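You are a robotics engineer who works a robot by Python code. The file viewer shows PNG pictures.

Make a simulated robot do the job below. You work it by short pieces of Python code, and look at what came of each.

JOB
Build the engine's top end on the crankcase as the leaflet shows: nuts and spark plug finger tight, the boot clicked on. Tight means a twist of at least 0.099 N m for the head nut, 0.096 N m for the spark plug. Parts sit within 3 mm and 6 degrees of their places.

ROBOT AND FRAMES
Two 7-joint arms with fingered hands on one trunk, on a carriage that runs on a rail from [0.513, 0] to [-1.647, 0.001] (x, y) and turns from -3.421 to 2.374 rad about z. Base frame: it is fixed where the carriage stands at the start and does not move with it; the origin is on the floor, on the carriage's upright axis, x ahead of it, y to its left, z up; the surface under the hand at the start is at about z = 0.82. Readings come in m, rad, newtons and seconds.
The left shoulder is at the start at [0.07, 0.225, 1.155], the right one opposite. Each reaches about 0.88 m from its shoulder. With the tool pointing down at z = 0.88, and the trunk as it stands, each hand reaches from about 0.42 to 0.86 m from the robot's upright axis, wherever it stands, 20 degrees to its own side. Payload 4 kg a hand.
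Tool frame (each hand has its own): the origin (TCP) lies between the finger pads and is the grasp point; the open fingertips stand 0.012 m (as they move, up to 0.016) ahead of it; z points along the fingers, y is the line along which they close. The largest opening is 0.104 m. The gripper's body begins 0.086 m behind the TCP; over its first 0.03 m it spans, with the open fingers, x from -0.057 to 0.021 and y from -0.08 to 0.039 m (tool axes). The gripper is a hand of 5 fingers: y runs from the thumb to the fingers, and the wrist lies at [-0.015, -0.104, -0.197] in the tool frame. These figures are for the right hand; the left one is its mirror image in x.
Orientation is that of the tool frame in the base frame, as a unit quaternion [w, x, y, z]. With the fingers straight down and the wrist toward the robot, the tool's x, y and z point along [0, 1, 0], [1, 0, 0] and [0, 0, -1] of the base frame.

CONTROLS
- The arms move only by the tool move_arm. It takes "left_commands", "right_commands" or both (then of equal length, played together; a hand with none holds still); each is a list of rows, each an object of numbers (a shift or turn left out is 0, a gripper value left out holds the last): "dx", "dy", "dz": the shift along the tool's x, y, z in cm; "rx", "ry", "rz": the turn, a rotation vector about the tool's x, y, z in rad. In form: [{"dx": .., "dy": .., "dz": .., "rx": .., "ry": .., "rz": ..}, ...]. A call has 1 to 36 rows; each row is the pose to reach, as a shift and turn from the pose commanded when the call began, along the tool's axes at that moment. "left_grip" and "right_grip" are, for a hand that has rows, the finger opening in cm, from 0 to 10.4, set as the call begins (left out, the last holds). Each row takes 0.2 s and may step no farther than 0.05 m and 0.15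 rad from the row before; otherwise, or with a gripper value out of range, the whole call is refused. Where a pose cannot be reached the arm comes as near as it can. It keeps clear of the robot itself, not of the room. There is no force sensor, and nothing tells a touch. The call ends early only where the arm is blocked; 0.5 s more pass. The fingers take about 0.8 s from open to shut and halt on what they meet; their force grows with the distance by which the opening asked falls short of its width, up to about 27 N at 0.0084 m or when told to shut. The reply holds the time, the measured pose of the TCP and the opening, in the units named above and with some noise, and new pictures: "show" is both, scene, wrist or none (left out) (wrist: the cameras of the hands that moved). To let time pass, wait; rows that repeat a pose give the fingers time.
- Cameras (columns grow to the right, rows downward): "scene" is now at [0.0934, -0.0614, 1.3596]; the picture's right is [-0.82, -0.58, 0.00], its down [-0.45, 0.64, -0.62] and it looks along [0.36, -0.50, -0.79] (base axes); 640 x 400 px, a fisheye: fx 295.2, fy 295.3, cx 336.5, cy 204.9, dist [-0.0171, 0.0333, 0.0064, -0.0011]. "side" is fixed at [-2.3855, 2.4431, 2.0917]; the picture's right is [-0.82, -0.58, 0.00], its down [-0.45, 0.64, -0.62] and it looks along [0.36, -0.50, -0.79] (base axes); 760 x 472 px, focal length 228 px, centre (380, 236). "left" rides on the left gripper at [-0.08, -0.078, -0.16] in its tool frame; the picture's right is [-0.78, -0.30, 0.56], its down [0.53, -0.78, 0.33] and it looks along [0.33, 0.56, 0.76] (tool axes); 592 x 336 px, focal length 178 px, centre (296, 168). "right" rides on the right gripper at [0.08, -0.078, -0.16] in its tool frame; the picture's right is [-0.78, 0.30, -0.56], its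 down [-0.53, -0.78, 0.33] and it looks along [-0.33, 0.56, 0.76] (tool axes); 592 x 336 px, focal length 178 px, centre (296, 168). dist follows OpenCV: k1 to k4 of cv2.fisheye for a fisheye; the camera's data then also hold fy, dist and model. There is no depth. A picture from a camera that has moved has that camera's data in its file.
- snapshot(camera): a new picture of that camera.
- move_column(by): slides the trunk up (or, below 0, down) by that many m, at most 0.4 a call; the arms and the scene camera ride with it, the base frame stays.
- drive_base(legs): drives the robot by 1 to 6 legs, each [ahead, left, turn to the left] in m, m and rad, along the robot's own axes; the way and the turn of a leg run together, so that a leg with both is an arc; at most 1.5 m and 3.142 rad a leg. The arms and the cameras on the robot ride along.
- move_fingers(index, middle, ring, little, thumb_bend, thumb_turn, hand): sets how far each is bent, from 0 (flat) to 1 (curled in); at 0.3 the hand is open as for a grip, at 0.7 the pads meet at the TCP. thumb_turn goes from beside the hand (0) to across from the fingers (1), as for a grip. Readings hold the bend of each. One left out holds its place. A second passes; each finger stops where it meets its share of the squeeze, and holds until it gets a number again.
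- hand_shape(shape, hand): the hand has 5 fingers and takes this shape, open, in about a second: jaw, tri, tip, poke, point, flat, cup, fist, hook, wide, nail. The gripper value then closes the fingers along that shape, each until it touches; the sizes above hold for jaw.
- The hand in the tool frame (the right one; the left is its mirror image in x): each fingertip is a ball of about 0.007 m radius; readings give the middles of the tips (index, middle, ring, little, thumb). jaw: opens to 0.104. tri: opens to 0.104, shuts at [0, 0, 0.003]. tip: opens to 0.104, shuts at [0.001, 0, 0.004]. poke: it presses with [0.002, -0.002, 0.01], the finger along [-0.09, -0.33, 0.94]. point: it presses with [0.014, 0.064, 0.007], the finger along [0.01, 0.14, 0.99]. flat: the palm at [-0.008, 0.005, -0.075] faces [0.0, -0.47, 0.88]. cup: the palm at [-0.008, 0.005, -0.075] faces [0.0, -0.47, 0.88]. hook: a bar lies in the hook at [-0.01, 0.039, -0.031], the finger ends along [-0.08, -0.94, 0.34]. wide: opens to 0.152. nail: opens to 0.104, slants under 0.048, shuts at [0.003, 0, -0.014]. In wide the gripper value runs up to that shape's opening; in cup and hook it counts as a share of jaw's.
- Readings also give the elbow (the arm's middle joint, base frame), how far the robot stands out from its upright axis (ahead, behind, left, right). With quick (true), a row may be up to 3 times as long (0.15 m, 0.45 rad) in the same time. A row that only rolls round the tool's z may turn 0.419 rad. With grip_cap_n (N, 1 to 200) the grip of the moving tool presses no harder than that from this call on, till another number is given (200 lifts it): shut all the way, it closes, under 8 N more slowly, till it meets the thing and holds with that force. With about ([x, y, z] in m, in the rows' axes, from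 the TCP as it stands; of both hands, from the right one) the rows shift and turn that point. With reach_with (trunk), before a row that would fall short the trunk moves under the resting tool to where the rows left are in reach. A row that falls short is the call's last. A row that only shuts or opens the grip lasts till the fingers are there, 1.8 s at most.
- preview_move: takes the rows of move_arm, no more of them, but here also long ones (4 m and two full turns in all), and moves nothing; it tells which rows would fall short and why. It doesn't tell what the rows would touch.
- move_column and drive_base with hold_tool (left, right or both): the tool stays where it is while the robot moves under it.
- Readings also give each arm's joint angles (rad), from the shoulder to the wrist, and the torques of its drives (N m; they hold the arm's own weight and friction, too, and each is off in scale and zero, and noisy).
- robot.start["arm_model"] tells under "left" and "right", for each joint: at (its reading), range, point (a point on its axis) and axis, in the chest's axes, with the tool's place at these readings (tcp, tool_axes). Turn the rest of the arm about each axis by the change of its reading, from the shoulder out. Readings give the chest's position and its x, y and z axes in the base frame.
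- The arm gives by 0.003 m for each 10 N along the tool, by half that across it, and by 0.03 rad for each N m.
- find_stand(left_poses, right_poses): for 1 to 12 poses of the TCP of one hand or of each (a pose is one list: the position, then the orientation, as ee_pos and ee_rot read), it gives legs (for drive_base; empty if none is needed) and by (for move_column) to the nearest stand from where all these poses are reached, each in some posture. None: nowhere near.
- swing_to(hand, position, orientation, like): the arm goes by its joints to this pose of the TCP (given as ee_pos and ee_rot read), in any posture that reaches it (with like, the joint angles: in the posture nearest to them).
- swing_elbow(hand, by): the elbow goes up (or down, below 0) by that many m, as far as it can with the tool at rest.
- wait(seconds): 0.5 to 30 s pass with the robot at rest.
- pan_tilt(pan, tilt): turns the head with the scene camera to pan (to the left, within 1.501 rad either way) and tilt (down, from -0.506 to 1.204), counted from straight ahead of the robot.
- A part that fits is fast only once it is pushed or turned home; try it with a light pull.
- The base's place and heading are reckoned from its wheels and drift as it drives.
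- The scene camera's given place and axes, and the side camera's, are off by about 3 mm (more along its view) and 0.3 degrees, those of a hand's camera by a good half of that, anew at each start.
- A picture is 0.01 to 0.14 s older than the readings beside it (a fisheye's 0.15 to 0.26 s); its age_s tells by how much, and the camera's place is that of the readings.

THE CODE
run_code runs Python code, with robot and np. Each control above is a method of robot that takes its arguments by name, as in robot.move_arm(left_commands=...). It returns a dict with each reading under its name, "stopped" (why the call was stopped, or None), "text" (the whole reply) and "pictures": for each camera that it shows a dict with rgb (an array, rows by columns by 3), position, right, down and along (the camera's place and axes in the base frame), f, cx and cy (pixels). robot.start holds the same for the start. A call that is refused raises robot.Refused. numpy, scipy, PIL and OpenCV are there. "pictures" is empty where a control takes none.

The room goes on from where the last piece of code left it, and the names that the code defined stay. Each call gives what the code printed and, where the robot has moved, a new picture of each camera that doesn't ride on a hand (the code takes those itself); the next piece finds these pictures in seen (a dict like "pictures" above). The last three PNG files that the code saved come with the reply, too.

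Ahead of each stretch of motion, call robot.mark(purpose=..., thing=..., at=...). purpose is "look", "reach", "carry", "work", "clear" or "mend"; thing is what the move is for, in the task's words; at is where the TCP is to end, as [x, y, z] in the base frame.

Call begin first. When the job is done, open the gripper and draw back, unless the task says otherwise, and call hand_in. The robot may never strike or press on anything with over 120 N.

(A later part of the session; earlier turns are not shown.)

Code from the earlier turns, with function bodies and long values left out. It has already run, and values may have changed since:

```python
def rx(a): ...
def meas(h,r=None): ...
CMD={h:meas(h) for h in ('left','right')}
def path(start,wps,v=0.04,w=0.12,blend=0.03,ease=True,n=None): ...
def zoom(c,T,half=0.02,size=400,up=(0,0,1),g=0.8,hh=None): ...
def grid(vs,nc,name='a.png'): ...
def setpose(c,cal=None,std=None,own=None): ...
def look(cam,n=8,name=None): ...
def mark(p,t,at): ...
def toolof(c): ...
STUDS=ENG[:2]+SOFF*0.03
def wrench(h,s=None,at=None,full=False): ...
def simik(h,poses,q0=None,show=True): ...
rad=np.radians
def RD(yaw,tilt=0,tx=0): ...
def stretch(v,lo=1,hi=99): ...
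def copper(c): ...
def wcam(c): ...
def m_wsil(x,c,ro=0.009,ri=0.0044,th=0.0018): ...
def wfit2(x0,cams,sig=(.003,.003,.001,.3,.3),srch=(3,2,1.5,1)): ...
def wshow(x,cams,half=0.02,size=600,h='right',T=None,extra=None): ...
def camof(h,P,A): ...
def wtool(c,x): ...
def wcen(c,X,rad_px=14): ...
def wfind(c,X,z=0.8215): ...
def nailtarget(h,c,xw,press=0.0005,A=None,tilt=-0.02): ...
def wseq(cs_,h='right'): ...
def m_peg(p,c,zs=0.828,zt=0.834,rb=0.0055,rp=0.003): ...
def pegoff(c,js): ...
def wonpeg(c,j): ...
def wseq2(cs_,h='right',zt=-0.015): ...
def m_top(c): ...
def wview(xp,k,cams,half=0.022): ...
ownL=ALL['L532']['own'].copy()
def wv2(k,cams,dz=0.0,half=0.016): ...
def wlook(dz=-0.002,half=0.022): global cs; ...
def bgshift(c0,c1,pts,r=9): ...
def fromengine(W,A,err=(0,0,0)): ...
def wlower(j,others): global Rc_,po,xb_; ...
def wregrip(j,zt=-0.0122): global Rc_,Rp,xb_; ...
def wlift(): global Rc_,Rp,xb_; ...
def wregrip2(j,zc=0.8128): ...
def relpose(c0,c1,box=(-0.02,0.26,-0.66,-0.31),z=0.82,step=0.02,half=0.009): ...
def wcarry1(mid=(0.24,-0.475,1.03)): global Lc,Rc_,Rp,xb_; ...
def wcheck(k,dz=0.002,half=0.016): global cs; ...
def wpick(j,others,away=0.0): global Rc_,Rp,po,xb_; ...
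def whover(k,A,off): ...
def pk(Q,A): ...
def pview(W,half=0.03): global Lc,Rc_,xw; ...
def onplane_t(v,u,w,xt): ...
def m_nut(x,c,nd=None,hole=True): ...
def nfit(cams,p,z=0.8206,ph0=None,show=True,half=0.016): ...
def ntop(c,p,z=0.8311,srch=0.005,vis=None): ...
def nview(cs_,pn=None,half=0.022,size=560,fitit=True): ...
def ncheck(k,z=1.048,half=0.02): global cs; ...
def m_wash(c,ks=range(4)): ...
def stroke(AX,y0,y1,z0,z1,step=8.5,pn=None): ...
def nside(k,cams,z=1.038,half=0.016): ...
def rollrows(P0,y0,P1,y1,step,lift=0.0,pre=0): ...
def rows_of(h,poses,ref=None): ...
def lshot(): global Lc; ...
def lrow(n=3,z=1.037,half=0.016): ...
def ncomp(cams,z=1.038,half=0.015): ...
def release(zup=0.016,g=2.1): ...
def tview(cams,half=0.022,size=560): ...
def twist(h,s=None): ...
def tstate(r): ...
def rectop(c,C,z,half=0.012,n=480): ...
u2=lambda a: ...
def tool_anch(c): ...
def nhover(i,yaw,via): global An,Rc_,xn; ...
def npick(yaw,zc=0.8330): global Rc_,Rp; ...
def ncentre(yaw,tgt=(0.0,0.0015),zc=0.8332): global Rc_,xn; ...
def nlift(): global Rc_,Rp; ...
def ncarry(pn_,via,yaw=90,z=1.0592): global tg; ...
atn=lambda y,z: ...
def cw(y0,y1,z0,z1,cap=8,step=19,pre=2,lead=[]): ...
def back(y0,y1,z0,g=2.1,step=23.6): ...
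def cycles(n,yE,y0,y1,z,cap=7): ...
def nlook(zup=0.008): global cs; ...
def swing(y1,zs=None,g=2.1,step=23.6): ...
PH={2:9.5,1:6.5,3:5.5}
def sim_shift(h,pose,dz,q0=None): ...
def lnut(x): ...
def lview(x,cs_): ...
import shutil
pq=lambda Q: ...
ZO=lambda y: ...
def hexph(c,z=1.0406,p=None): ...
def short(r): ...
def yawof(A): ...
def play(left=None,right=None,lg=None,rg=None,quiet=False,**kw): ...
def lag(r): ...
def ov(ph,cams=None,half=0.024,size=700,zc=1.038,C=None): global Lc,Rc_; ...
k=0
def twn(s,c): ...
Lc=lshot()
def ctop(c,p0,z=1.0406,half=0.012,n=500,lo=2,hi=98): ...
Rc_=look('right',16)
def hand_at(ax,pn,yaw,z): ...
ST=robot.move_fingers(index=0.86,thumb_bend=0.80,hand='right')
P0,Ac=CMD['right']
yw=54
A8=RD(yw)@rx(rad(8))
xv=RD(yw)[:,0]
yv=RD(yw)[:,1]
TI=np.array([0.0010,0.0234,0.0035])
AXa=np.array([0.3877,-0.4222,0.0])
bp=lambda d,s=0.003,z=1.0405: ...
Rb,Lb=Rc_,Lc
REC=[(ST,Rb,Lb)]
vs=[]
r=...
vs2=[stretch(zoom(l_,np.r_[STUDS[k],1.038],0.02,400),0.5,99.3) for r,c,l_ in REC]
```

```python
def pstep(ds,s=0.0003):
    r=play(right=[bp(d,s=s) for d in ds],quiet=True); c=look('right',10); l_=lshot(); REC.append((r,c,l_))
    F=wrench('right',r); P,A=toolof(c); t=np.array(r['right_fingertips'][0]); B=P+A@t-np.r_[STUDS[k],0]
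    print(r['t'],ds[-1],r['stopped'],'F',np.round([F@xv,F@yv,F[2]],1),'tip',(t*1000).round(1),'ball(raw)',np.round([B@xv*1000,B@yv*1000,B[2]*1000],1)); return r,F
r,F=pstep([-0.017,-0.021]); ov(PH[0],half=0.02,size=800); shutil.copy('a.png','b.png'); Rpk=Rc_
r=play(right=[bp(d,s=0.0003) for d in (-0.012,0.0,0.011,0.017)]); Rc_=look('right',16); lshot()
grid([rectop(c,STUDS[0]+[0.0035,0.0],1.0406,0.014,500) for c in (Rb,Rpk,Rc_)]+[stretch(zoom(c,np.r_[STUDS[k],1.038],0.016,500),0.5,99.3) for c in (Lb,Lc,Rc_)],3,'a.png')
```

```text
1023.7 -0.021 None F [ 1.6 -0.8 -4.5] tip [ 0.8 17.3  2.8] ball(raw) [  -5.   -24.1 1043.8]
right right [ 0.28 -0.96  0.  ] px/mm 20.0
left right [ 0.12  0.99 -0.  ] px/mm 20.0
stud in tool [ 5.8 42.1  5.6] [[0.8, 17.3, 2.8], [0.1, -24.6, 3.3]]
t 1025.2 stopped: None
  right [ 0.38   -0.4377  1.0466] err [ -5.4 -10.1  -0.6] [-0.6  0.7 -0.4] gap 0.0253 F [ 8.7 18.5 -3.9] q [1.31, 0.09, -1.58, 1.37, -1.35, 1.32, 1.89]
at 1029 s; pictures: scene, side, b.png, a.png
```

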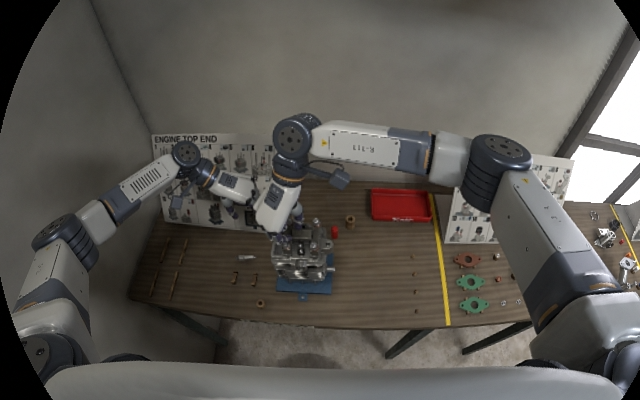

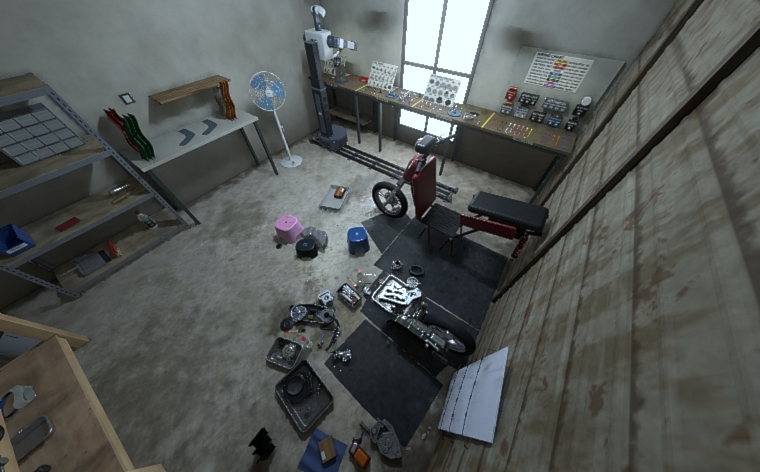

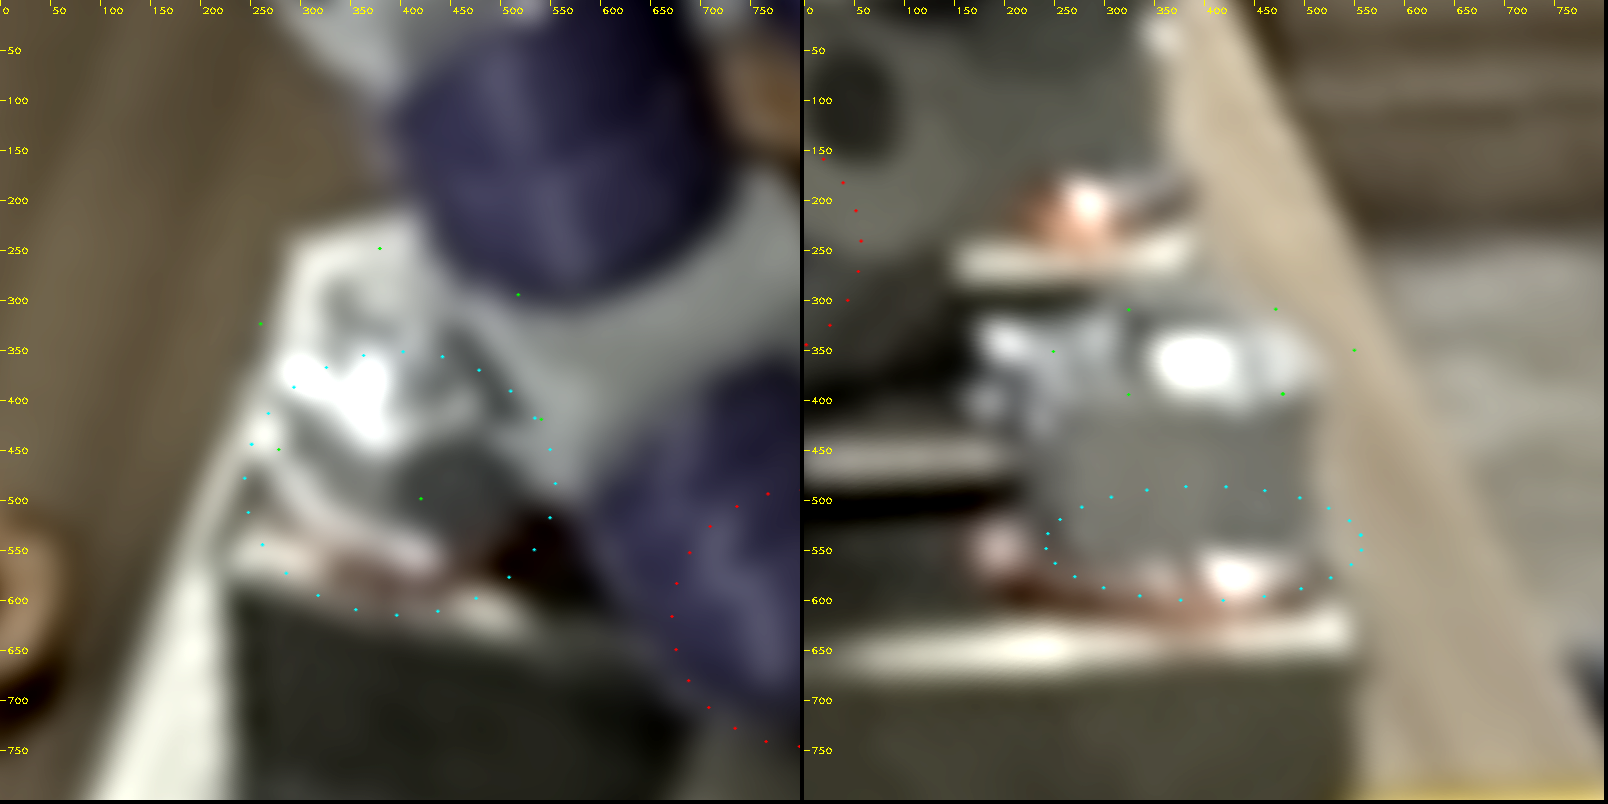

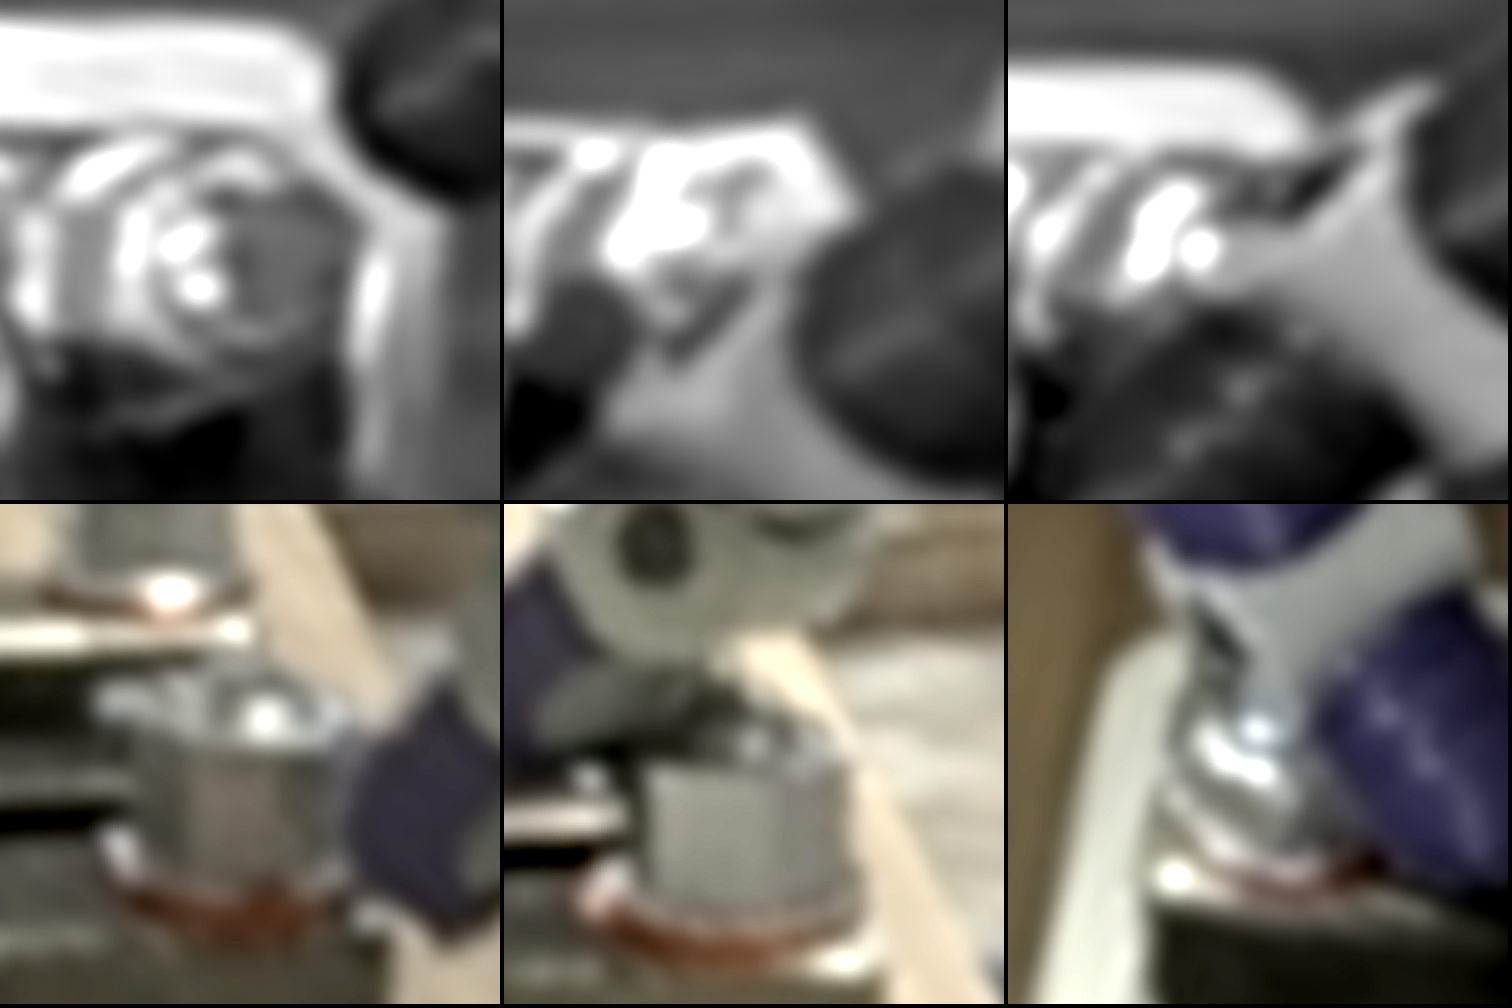

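```python
mark('mend','head nut',bp(0.0,z=1.062)[0])
r=play(right=[bp(0.006,s=0.0003,z=1.043),bp(0.0,s=0.0003,z=1.050),bp(0.003,s=0.0003,z=1.060)]); print(r['right_fingertips'][0]); Rc_=look('right',16); lshot()
grid([rectop(c,STUDS[0]+[0.0035,0.0],1.0406,0.014,500) for c in (Rb,Rpk,Rc_)]+[stretch(zoom(c,np.r_[STUDS[k],1.038],0.016,500),0.5,99.3) for c in (Lb,Lc,Rc_)],3,'a.png')
```

```text
t 1031.1 stopped: None
  right [ 0.3785 -0.4378  1.0674] err [1.3 1.1 0.7] [-0.2  0.5  0.1] gap 0.0303 F [ 0.2  0.1 -0.1] q [1.34, 0.11, -1.56, 1.39, -1.32, 1.35, 1.88]
[-0.0001, 0.0235, 0.0044]
at 1031 s; pictures: scene, side, a.png
```

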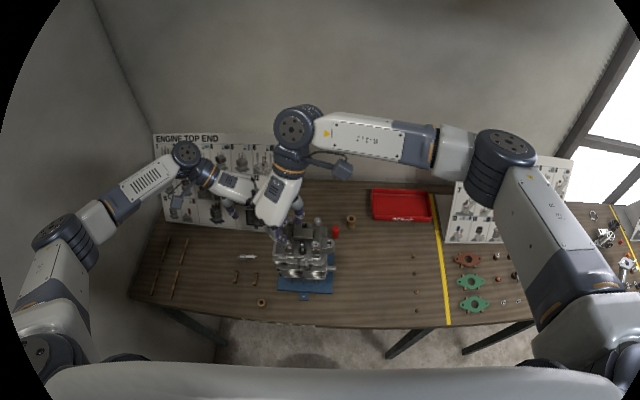

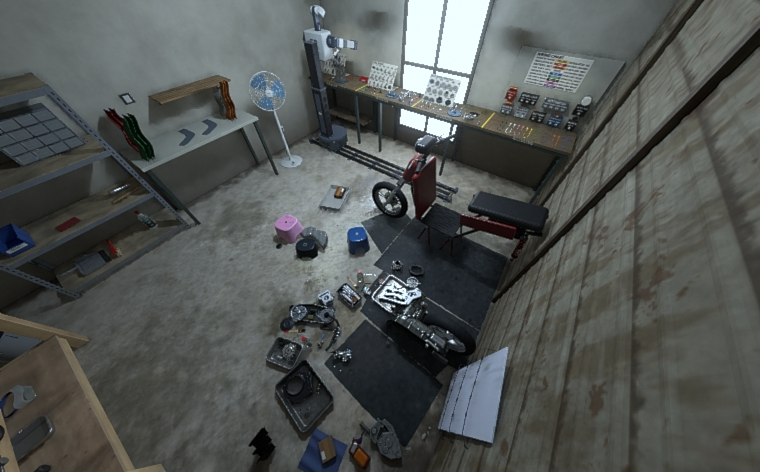

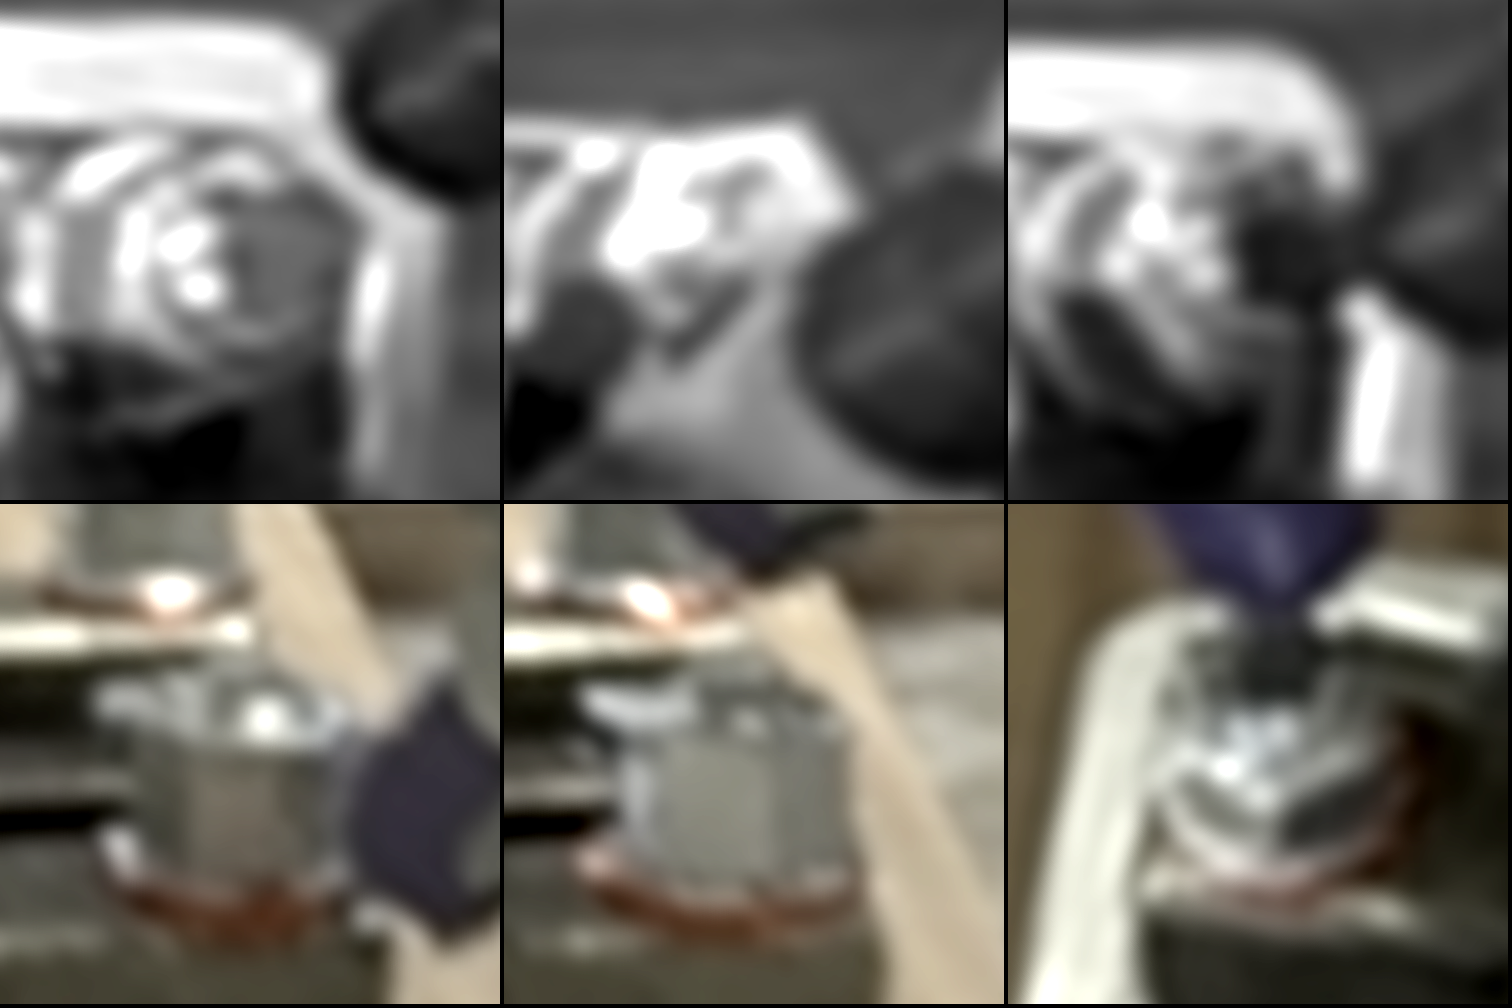

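```python
PH[0]=9.5; TI=np.array([0.0,0.023,0.0037]); OFFA=np.array([0.0007,-0.001])
def psetup(kk,yaw,off=None):
    global k,A8,xv,yv,bp,AXa,yw
    k=kk; yw=yaw; A8=RD(yw)@rx(rad(8)); xv=RD(yw)[:,0]; yv=RD(yw)[:,1]; AXa=np.r_[STUDS[k]+(OFFA if off is None else off),0]
    bp=lambda d,s=0.003,z=1.0405:(AXa+yv*d-xv*s+[0,0,z]-A8@TI,A8)
def pgo(kk,yaw,off=None):
    global Rb,Lb,REC
    P0,Ac=CMD['right']; psetup(kk,yaw,off); H=bp(0.019,z=1.058)
    pr=path(CMD['right'],[(np.r_[P0[:2],max(P0[2],H[0][2])],Ac),H,bp(0.018,z=1.044)],0.025,0.14,0.008)+[bp(0.0175)]
    o=simik('right',pr,show=False); print(o[-1].round(2)); mark('reach','head nut',pr[-1][0]); r=play(right=pr); ov(PH[k],half=0.02,size=700); Rb,Lb=Rc_,Lc; REC=[(r,Rb,Lb)]
pgo(1,37)
```

```text
[ 1.31  0.1  -1.56  1.25 -1.36  1.23  2.02  0.04 -0.41  1.29]
t 1033.3 stopped: None
  right [ 0.3872 -0.4849  1.0483] err [1.7 0.9 0.9] [-0.1  0.5  0. ] gap 0.0303 F [-0.  -0.  -0.6] q [1.32, 0.09, -1.56, 1.24, -1.36, 1.24, 2.02]
right right [-0.27 -0.96  0.  ] px/mm 17.5
left right [-0.13  0.99  0.  ] px/mm 17.5
stud in tool [ 4.9  5.1 10.1] [[-0.1, 23.5, 4.4], [0.1, -24.6, 3.3]]
at 1033 s; pictures: scene, side, a.png
```

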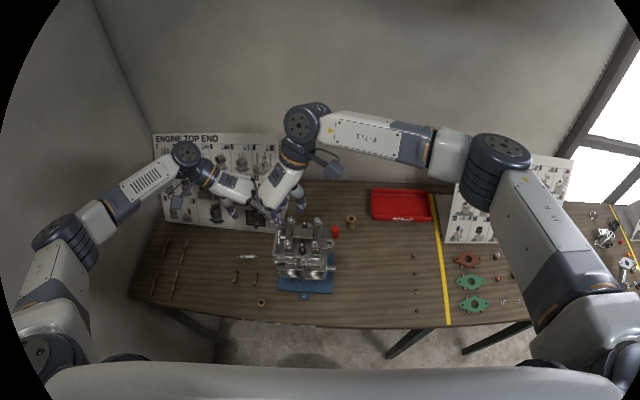

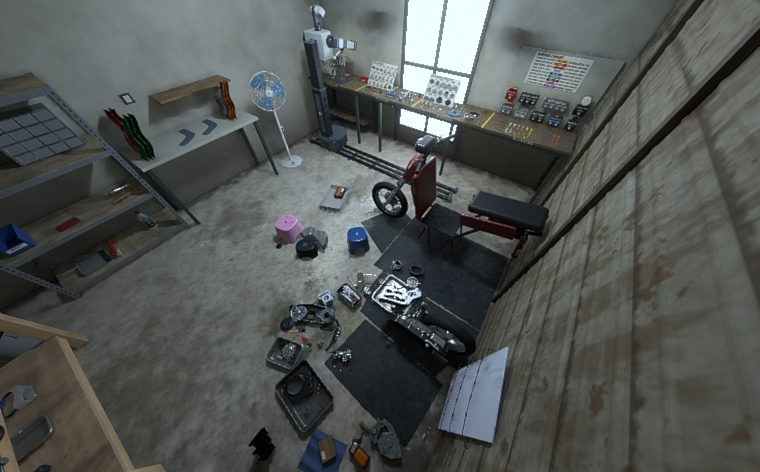

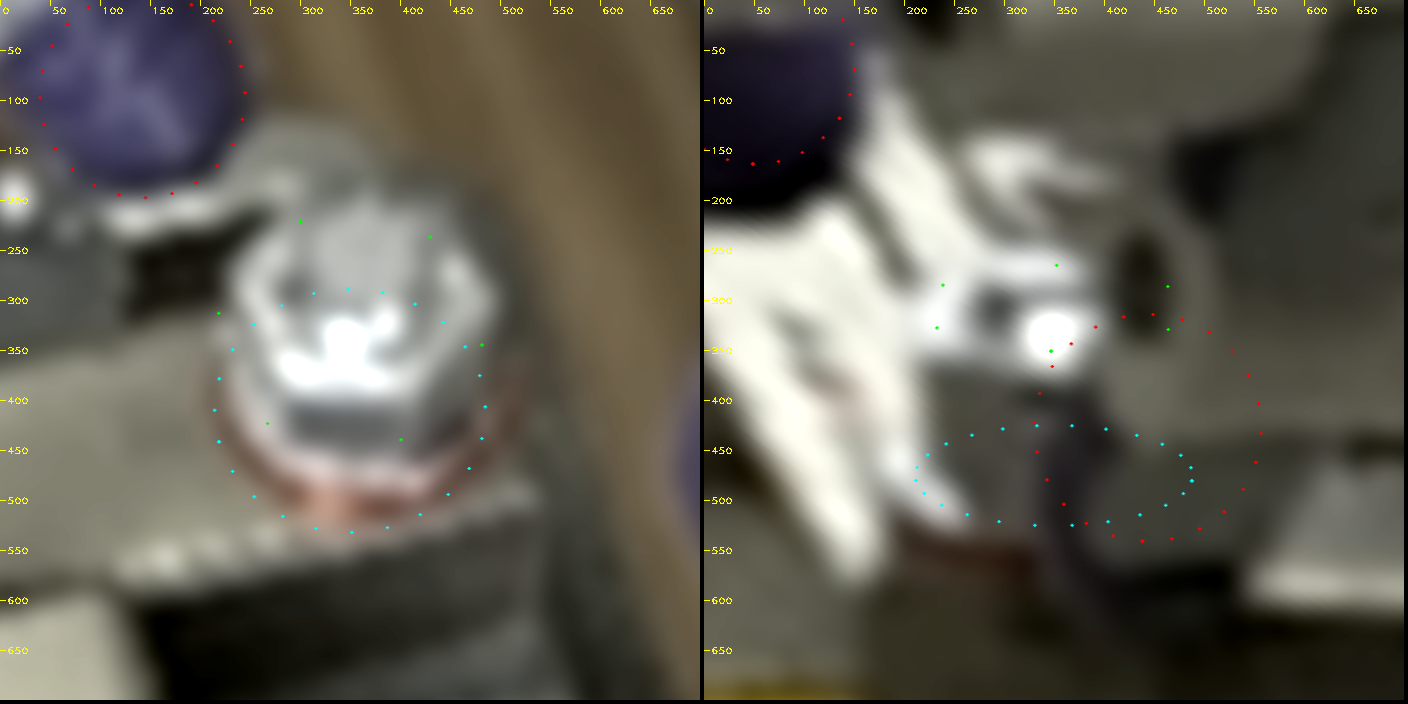

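```python
mark('work','head nut',bp(0.0)[0]); r,F=pstep([0.012,0.006,0.001],s=0.0022); ov(PH[k],half=0.02,size=700)
```

```text
1034.3 0.001 None F [-1.2 -5.2 -0.6] tip [-0.9 29.8  5.3] ball(raw) [  -5.    12.6 1040. ]
right right [-0.17 -0.98  0.  ] px/mm 17.5
left right [-0.14  0.99  0.  ] px/mm 17.5
stud in tool [ 4.2 17.7  9.6] [[-0.9, 29.8, 5.3], [0.1, -24.6, 3.3]]
at 1034 s; pictures: scene, side, a.png
```

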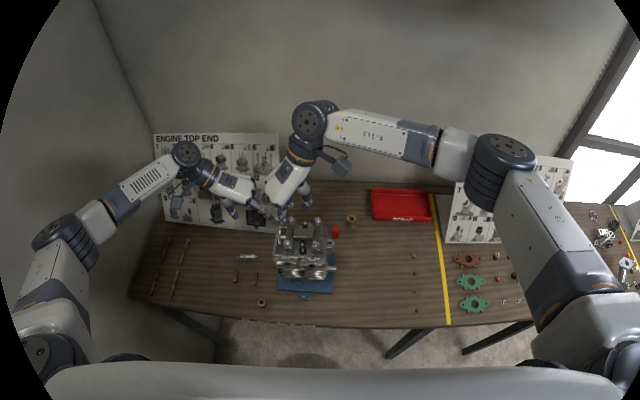

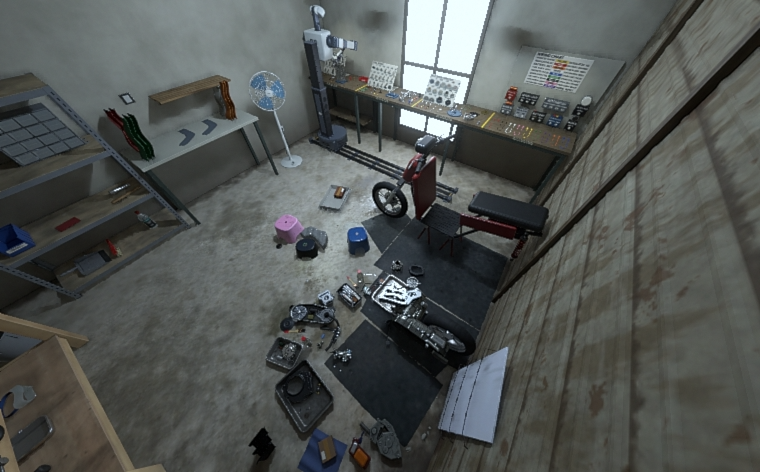

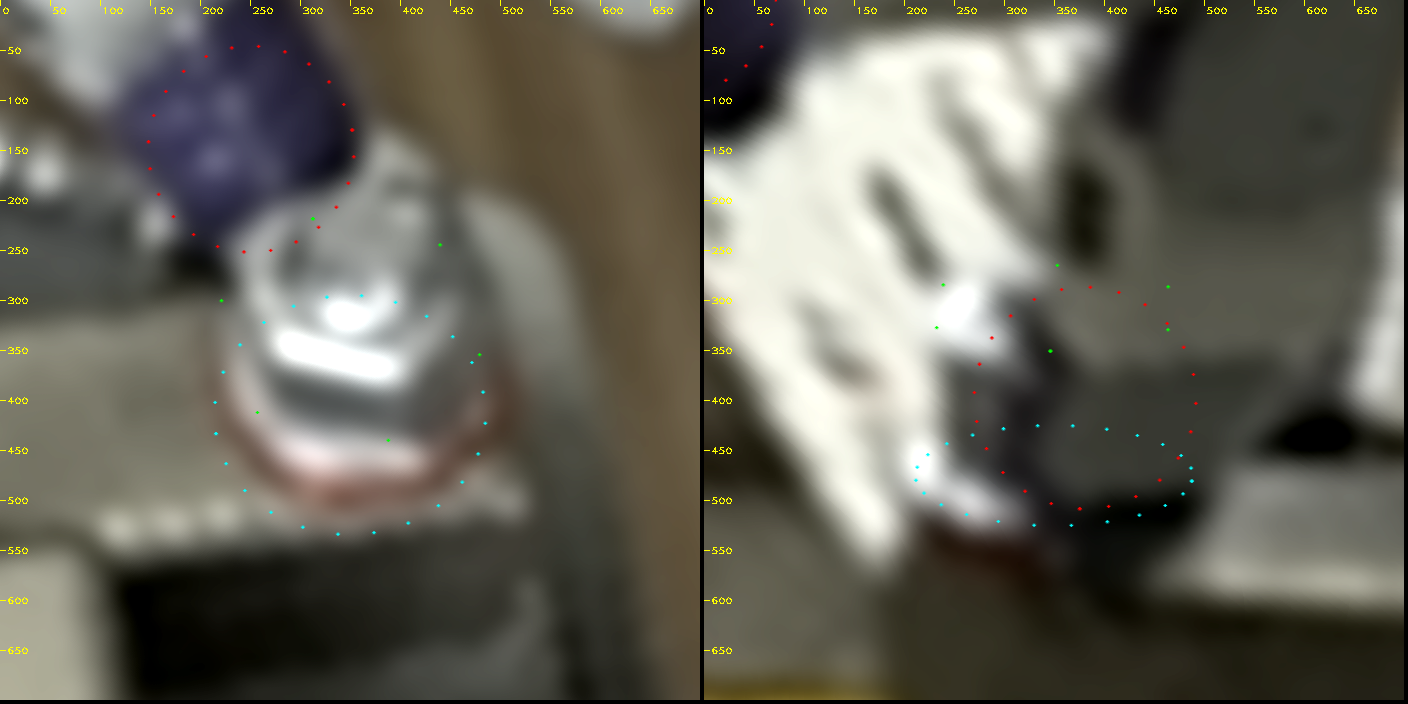

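```python
r,F=pstep([-0.005,-0.011,-0.0155],s=0.0015); ov(PH[k],half=0.02,size=700)
```

```text
1035.5 -0.0155 None F [  0.1 -20.3  -1.3] tip [-1.5 34.4  4.7] ball(raw) [  -6.6   13.9 1041.2]
right right [-0.12 -0.99  0.  ] px/mm 17.5
left right [-0.14  0.99  0.  ] px/mm 17.5
stud in tool [ 5.2 21.2 10.2] [[-1.5, 34.4, 4.7], [0.1, -24.6, 3.3]]
at 1036 s; pictures: scene, side, a.png
```

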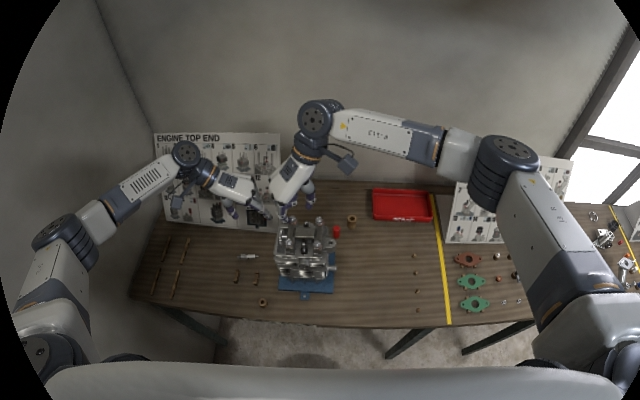

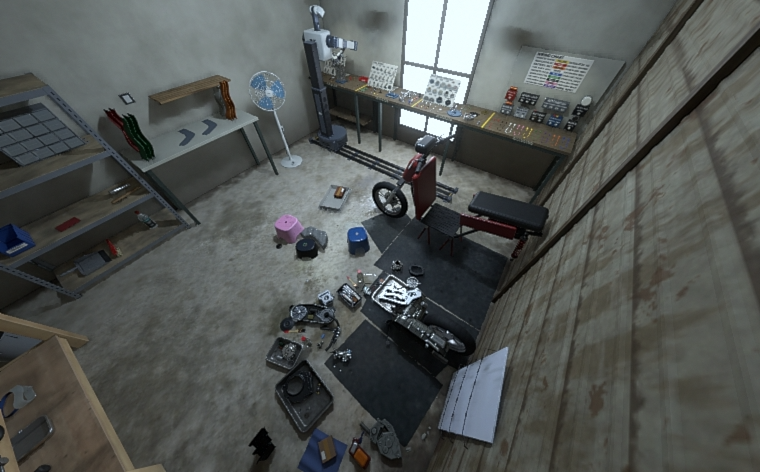

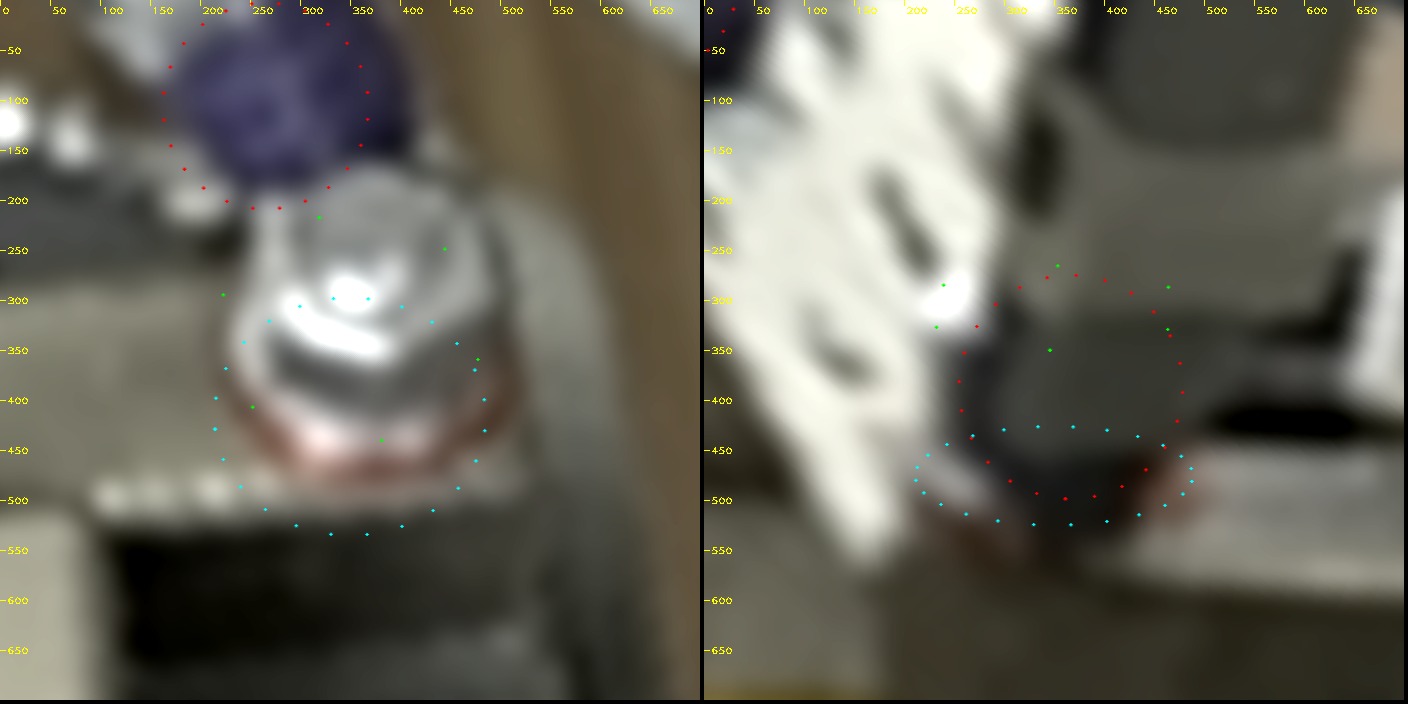

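```python
r,F=pstep([-0.021],s=0.0012); ov(PH[k]-11,half=0.02,size=700)
```

```text
1037.0 -0.021 None F [  3.4 -29.    2.2] tip [-2.1 31.3  5.3] ball(raw) [  -6.9    8.  1041.2]
right right [-0.09 -1.    0.  ] px/mm 17.5
left right [-0.14  0.99  0.  ] px/mm 17.5
stud in tool [ 7.  25.5  9.5] [[-2.1, 31.3, 5.3], [0.1, -24.6, 3.3]]
at 1041 s; pictures: scene, side, a.png
```

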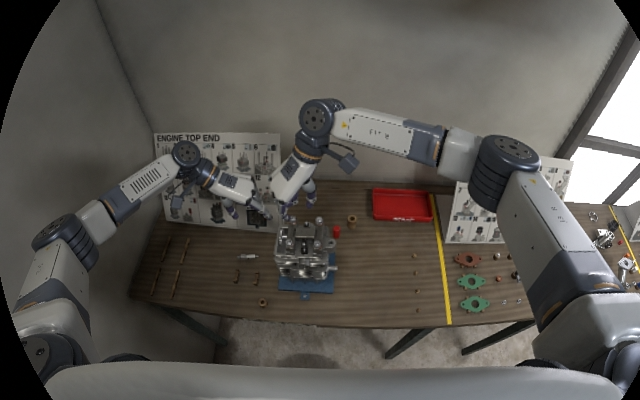

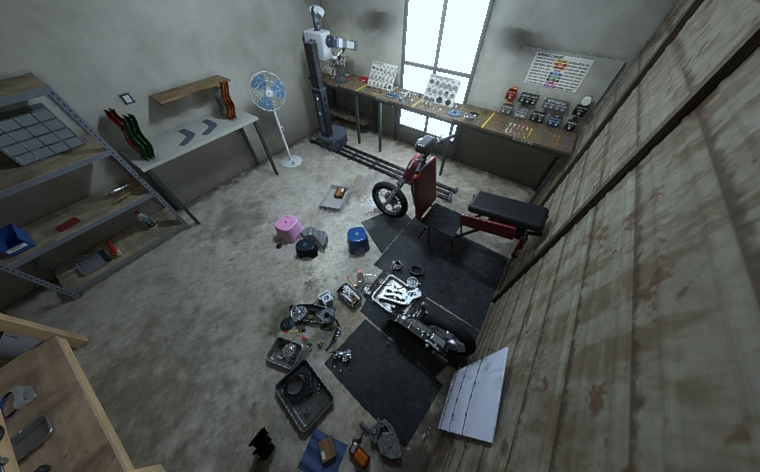

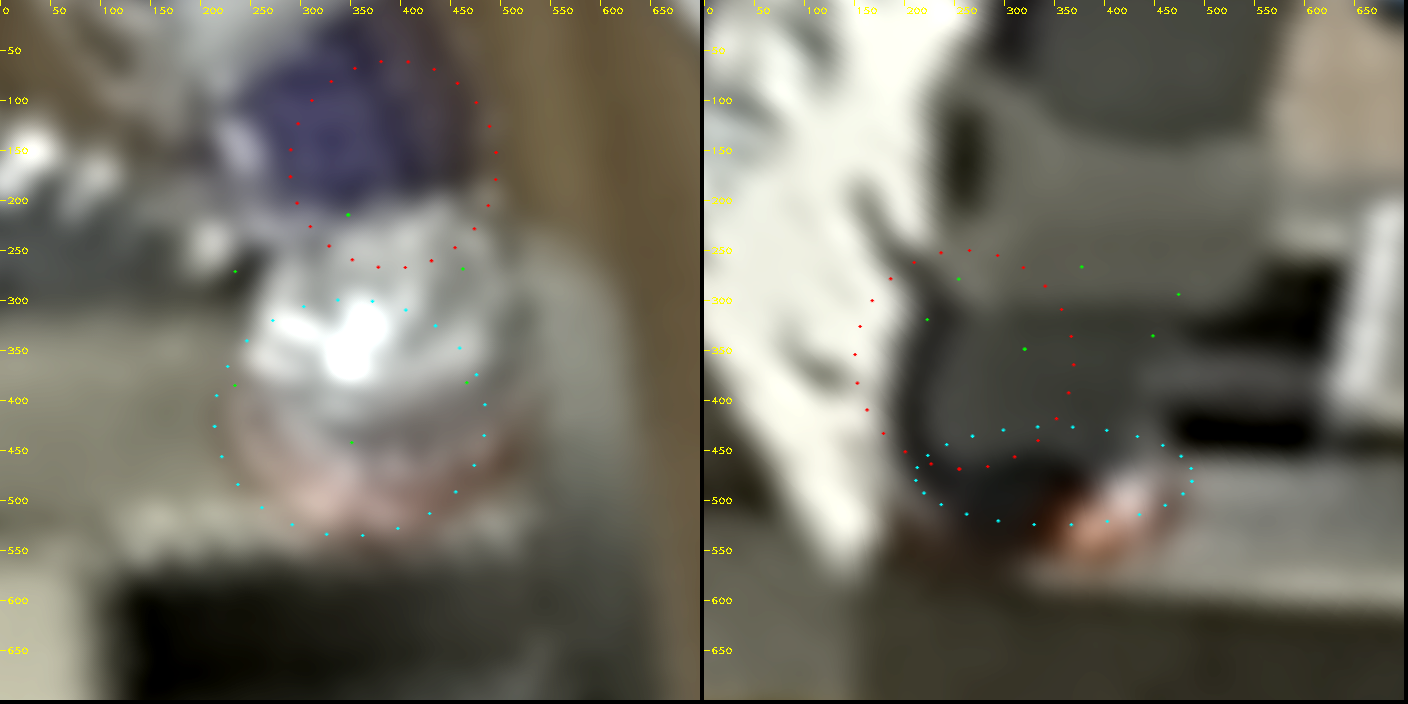

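```python
Rc_=look('right',12); lshot(); print(toolof(Rc_)[0],ST['right_ee_pos'],CMD['right'][0])
grid([stretch(zoom(c,np.r_[STUDS[k],1.038],0.025,600),0.5,99.3) for c in (Rc_,Lc)]+[rectop(Rc_,STUDS[k]+[0.003,0],1.0406,0.014,600)],3,'a.png')
```

```text
[ 0.3718 -0.4996  1.0502] [0.3731, -0.4972, 1.0496] [ 0.3537 -0.5075  1.0474]
at 1041 s; pictures: a.png
```

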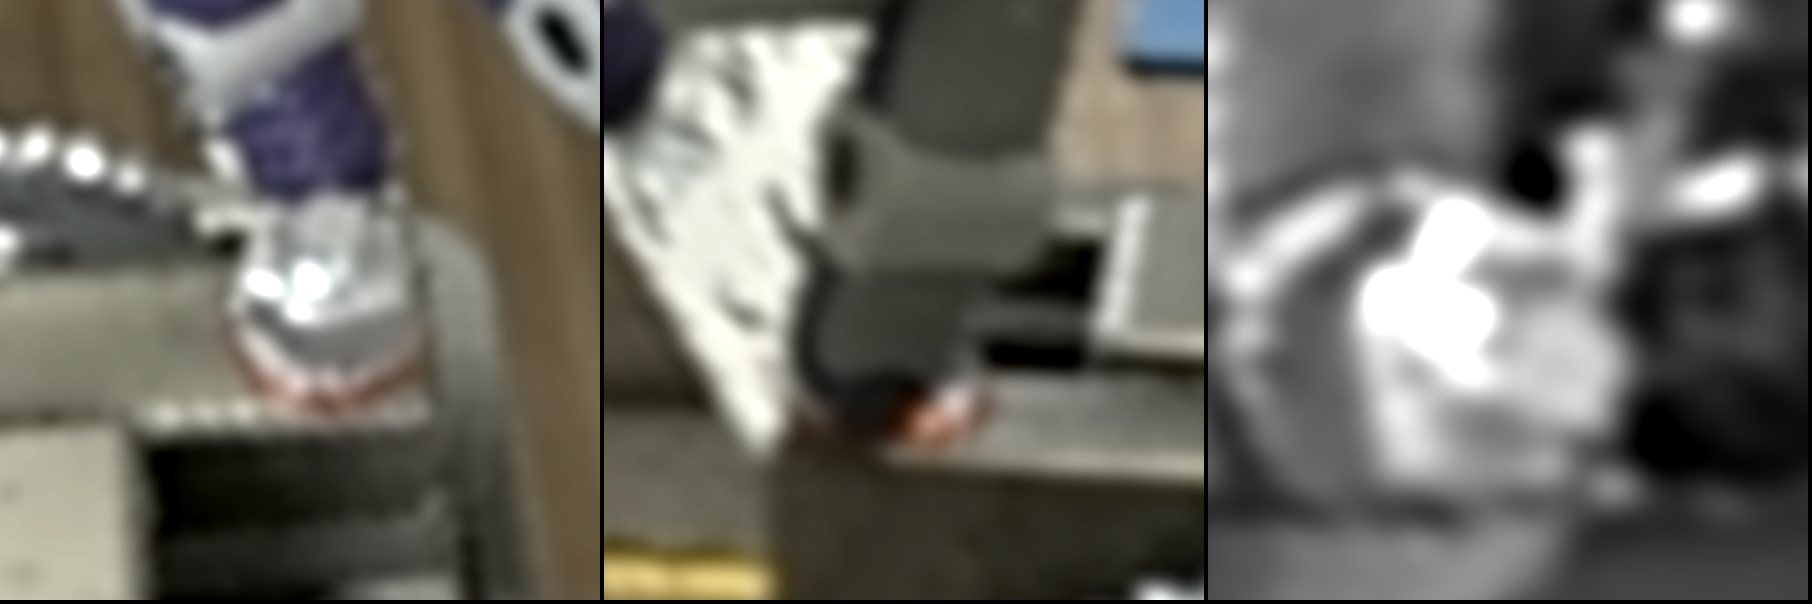

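```python
ST=robot.wait(seconds=0.5); F=wrench('right'); print(ST['t'],np.round([F@xv,F@yv,F[2]],1),ST['right_fingertips'][0]); ov(-15,half=0.02,size=700)
```

```text
1041.5 [  6.  -28.    1.3] [-0.0018, 0.0328, 0.0046]
right right [-0.09 -1.    0.  ] px/mm 17.5
left right [-0.14  0.99  0.  ] px/mm 17.5
stud in tool [ 7.  25.5  9.6] [[-1.8, 32.8, 4.6], [0.1, -24.6, 3.3]]
at 1042 s; pictures: scene, side, a.png
```

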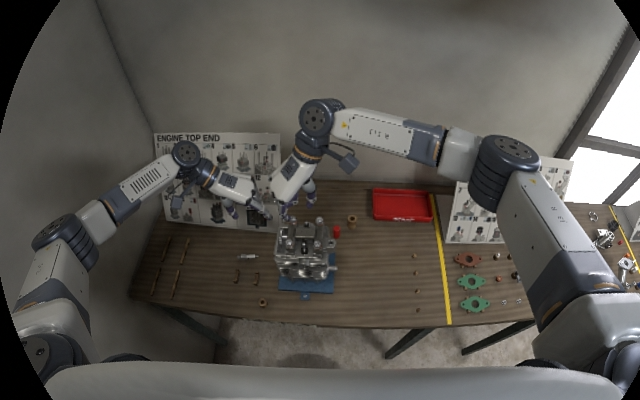

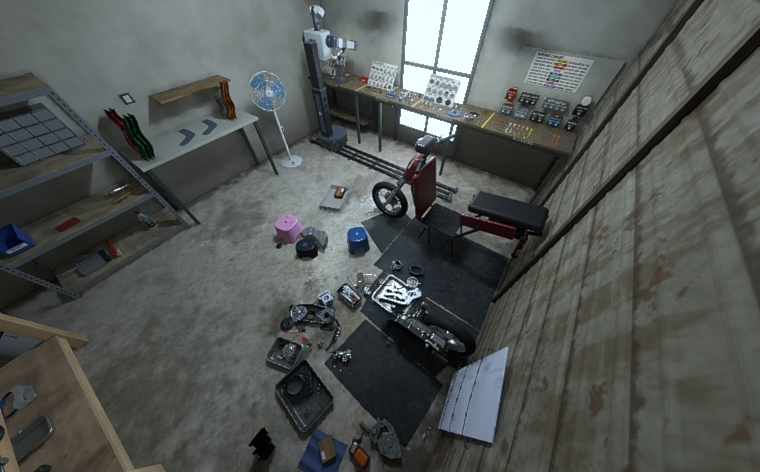

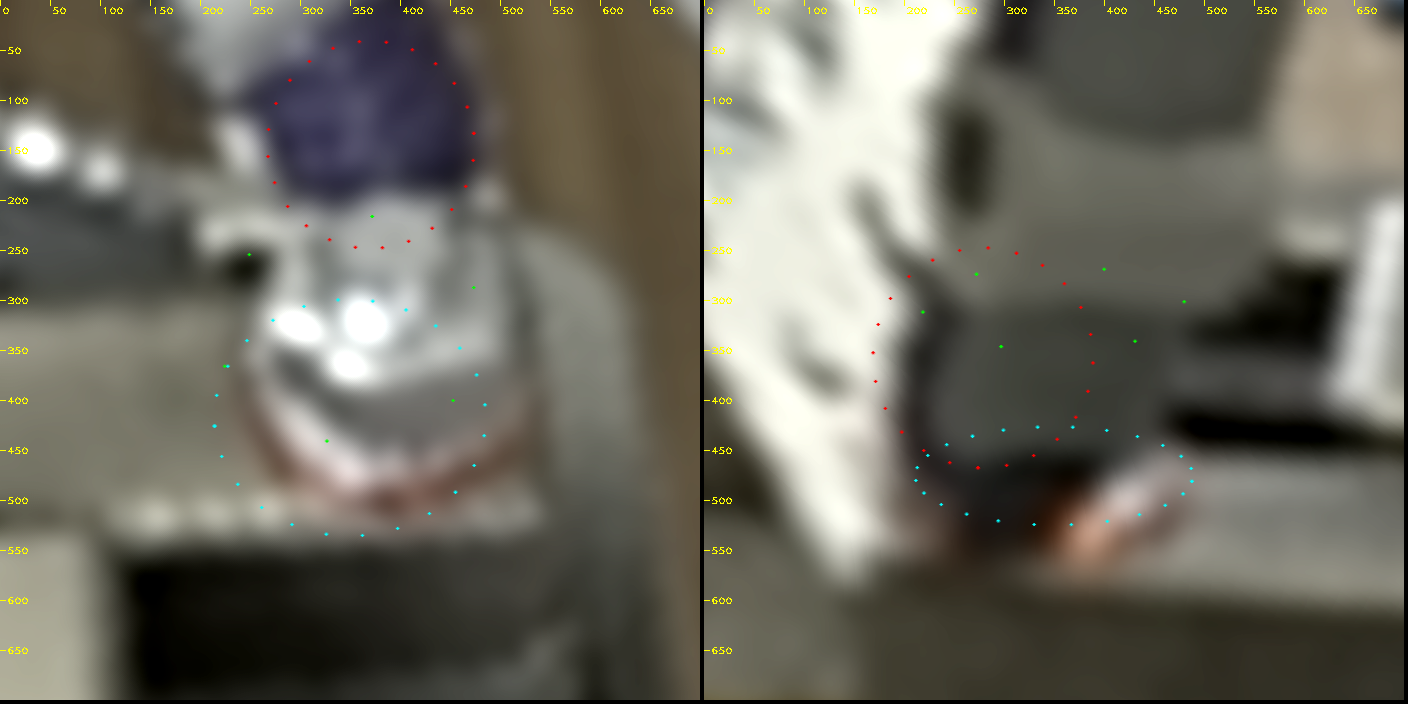

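```python
r=play(right=[bp(-0.023,s=0.0042),bp(-0.0245,s=0.0075),bp(-0.0245,s=0.0082),bp(-0.014,s=0.0082),bp(-0.004,s=0.008)],quiet=True)
F=wrench('right'); print(ST['t'],np.round([F@xv,F@yv,F[2]],1),ST['right_fingertips'][0]); ov(-27,half=0.02,size=700)
```

```text
1043.0 [ 3.   4.4 -2. ] [0.0003, 0.0167, 0.003]
right right [-0.06 -1.    0.  ] px/mm 17.5
left right [-0.13  0.99  0.  ] px/mm 17.5
stud in tool [13.  27.4  8. ] [[0.3, 16.7, 3.0], [0.1, -24.6, 3.3]]
at 1043 s; pictures: scene, side, a.png
```

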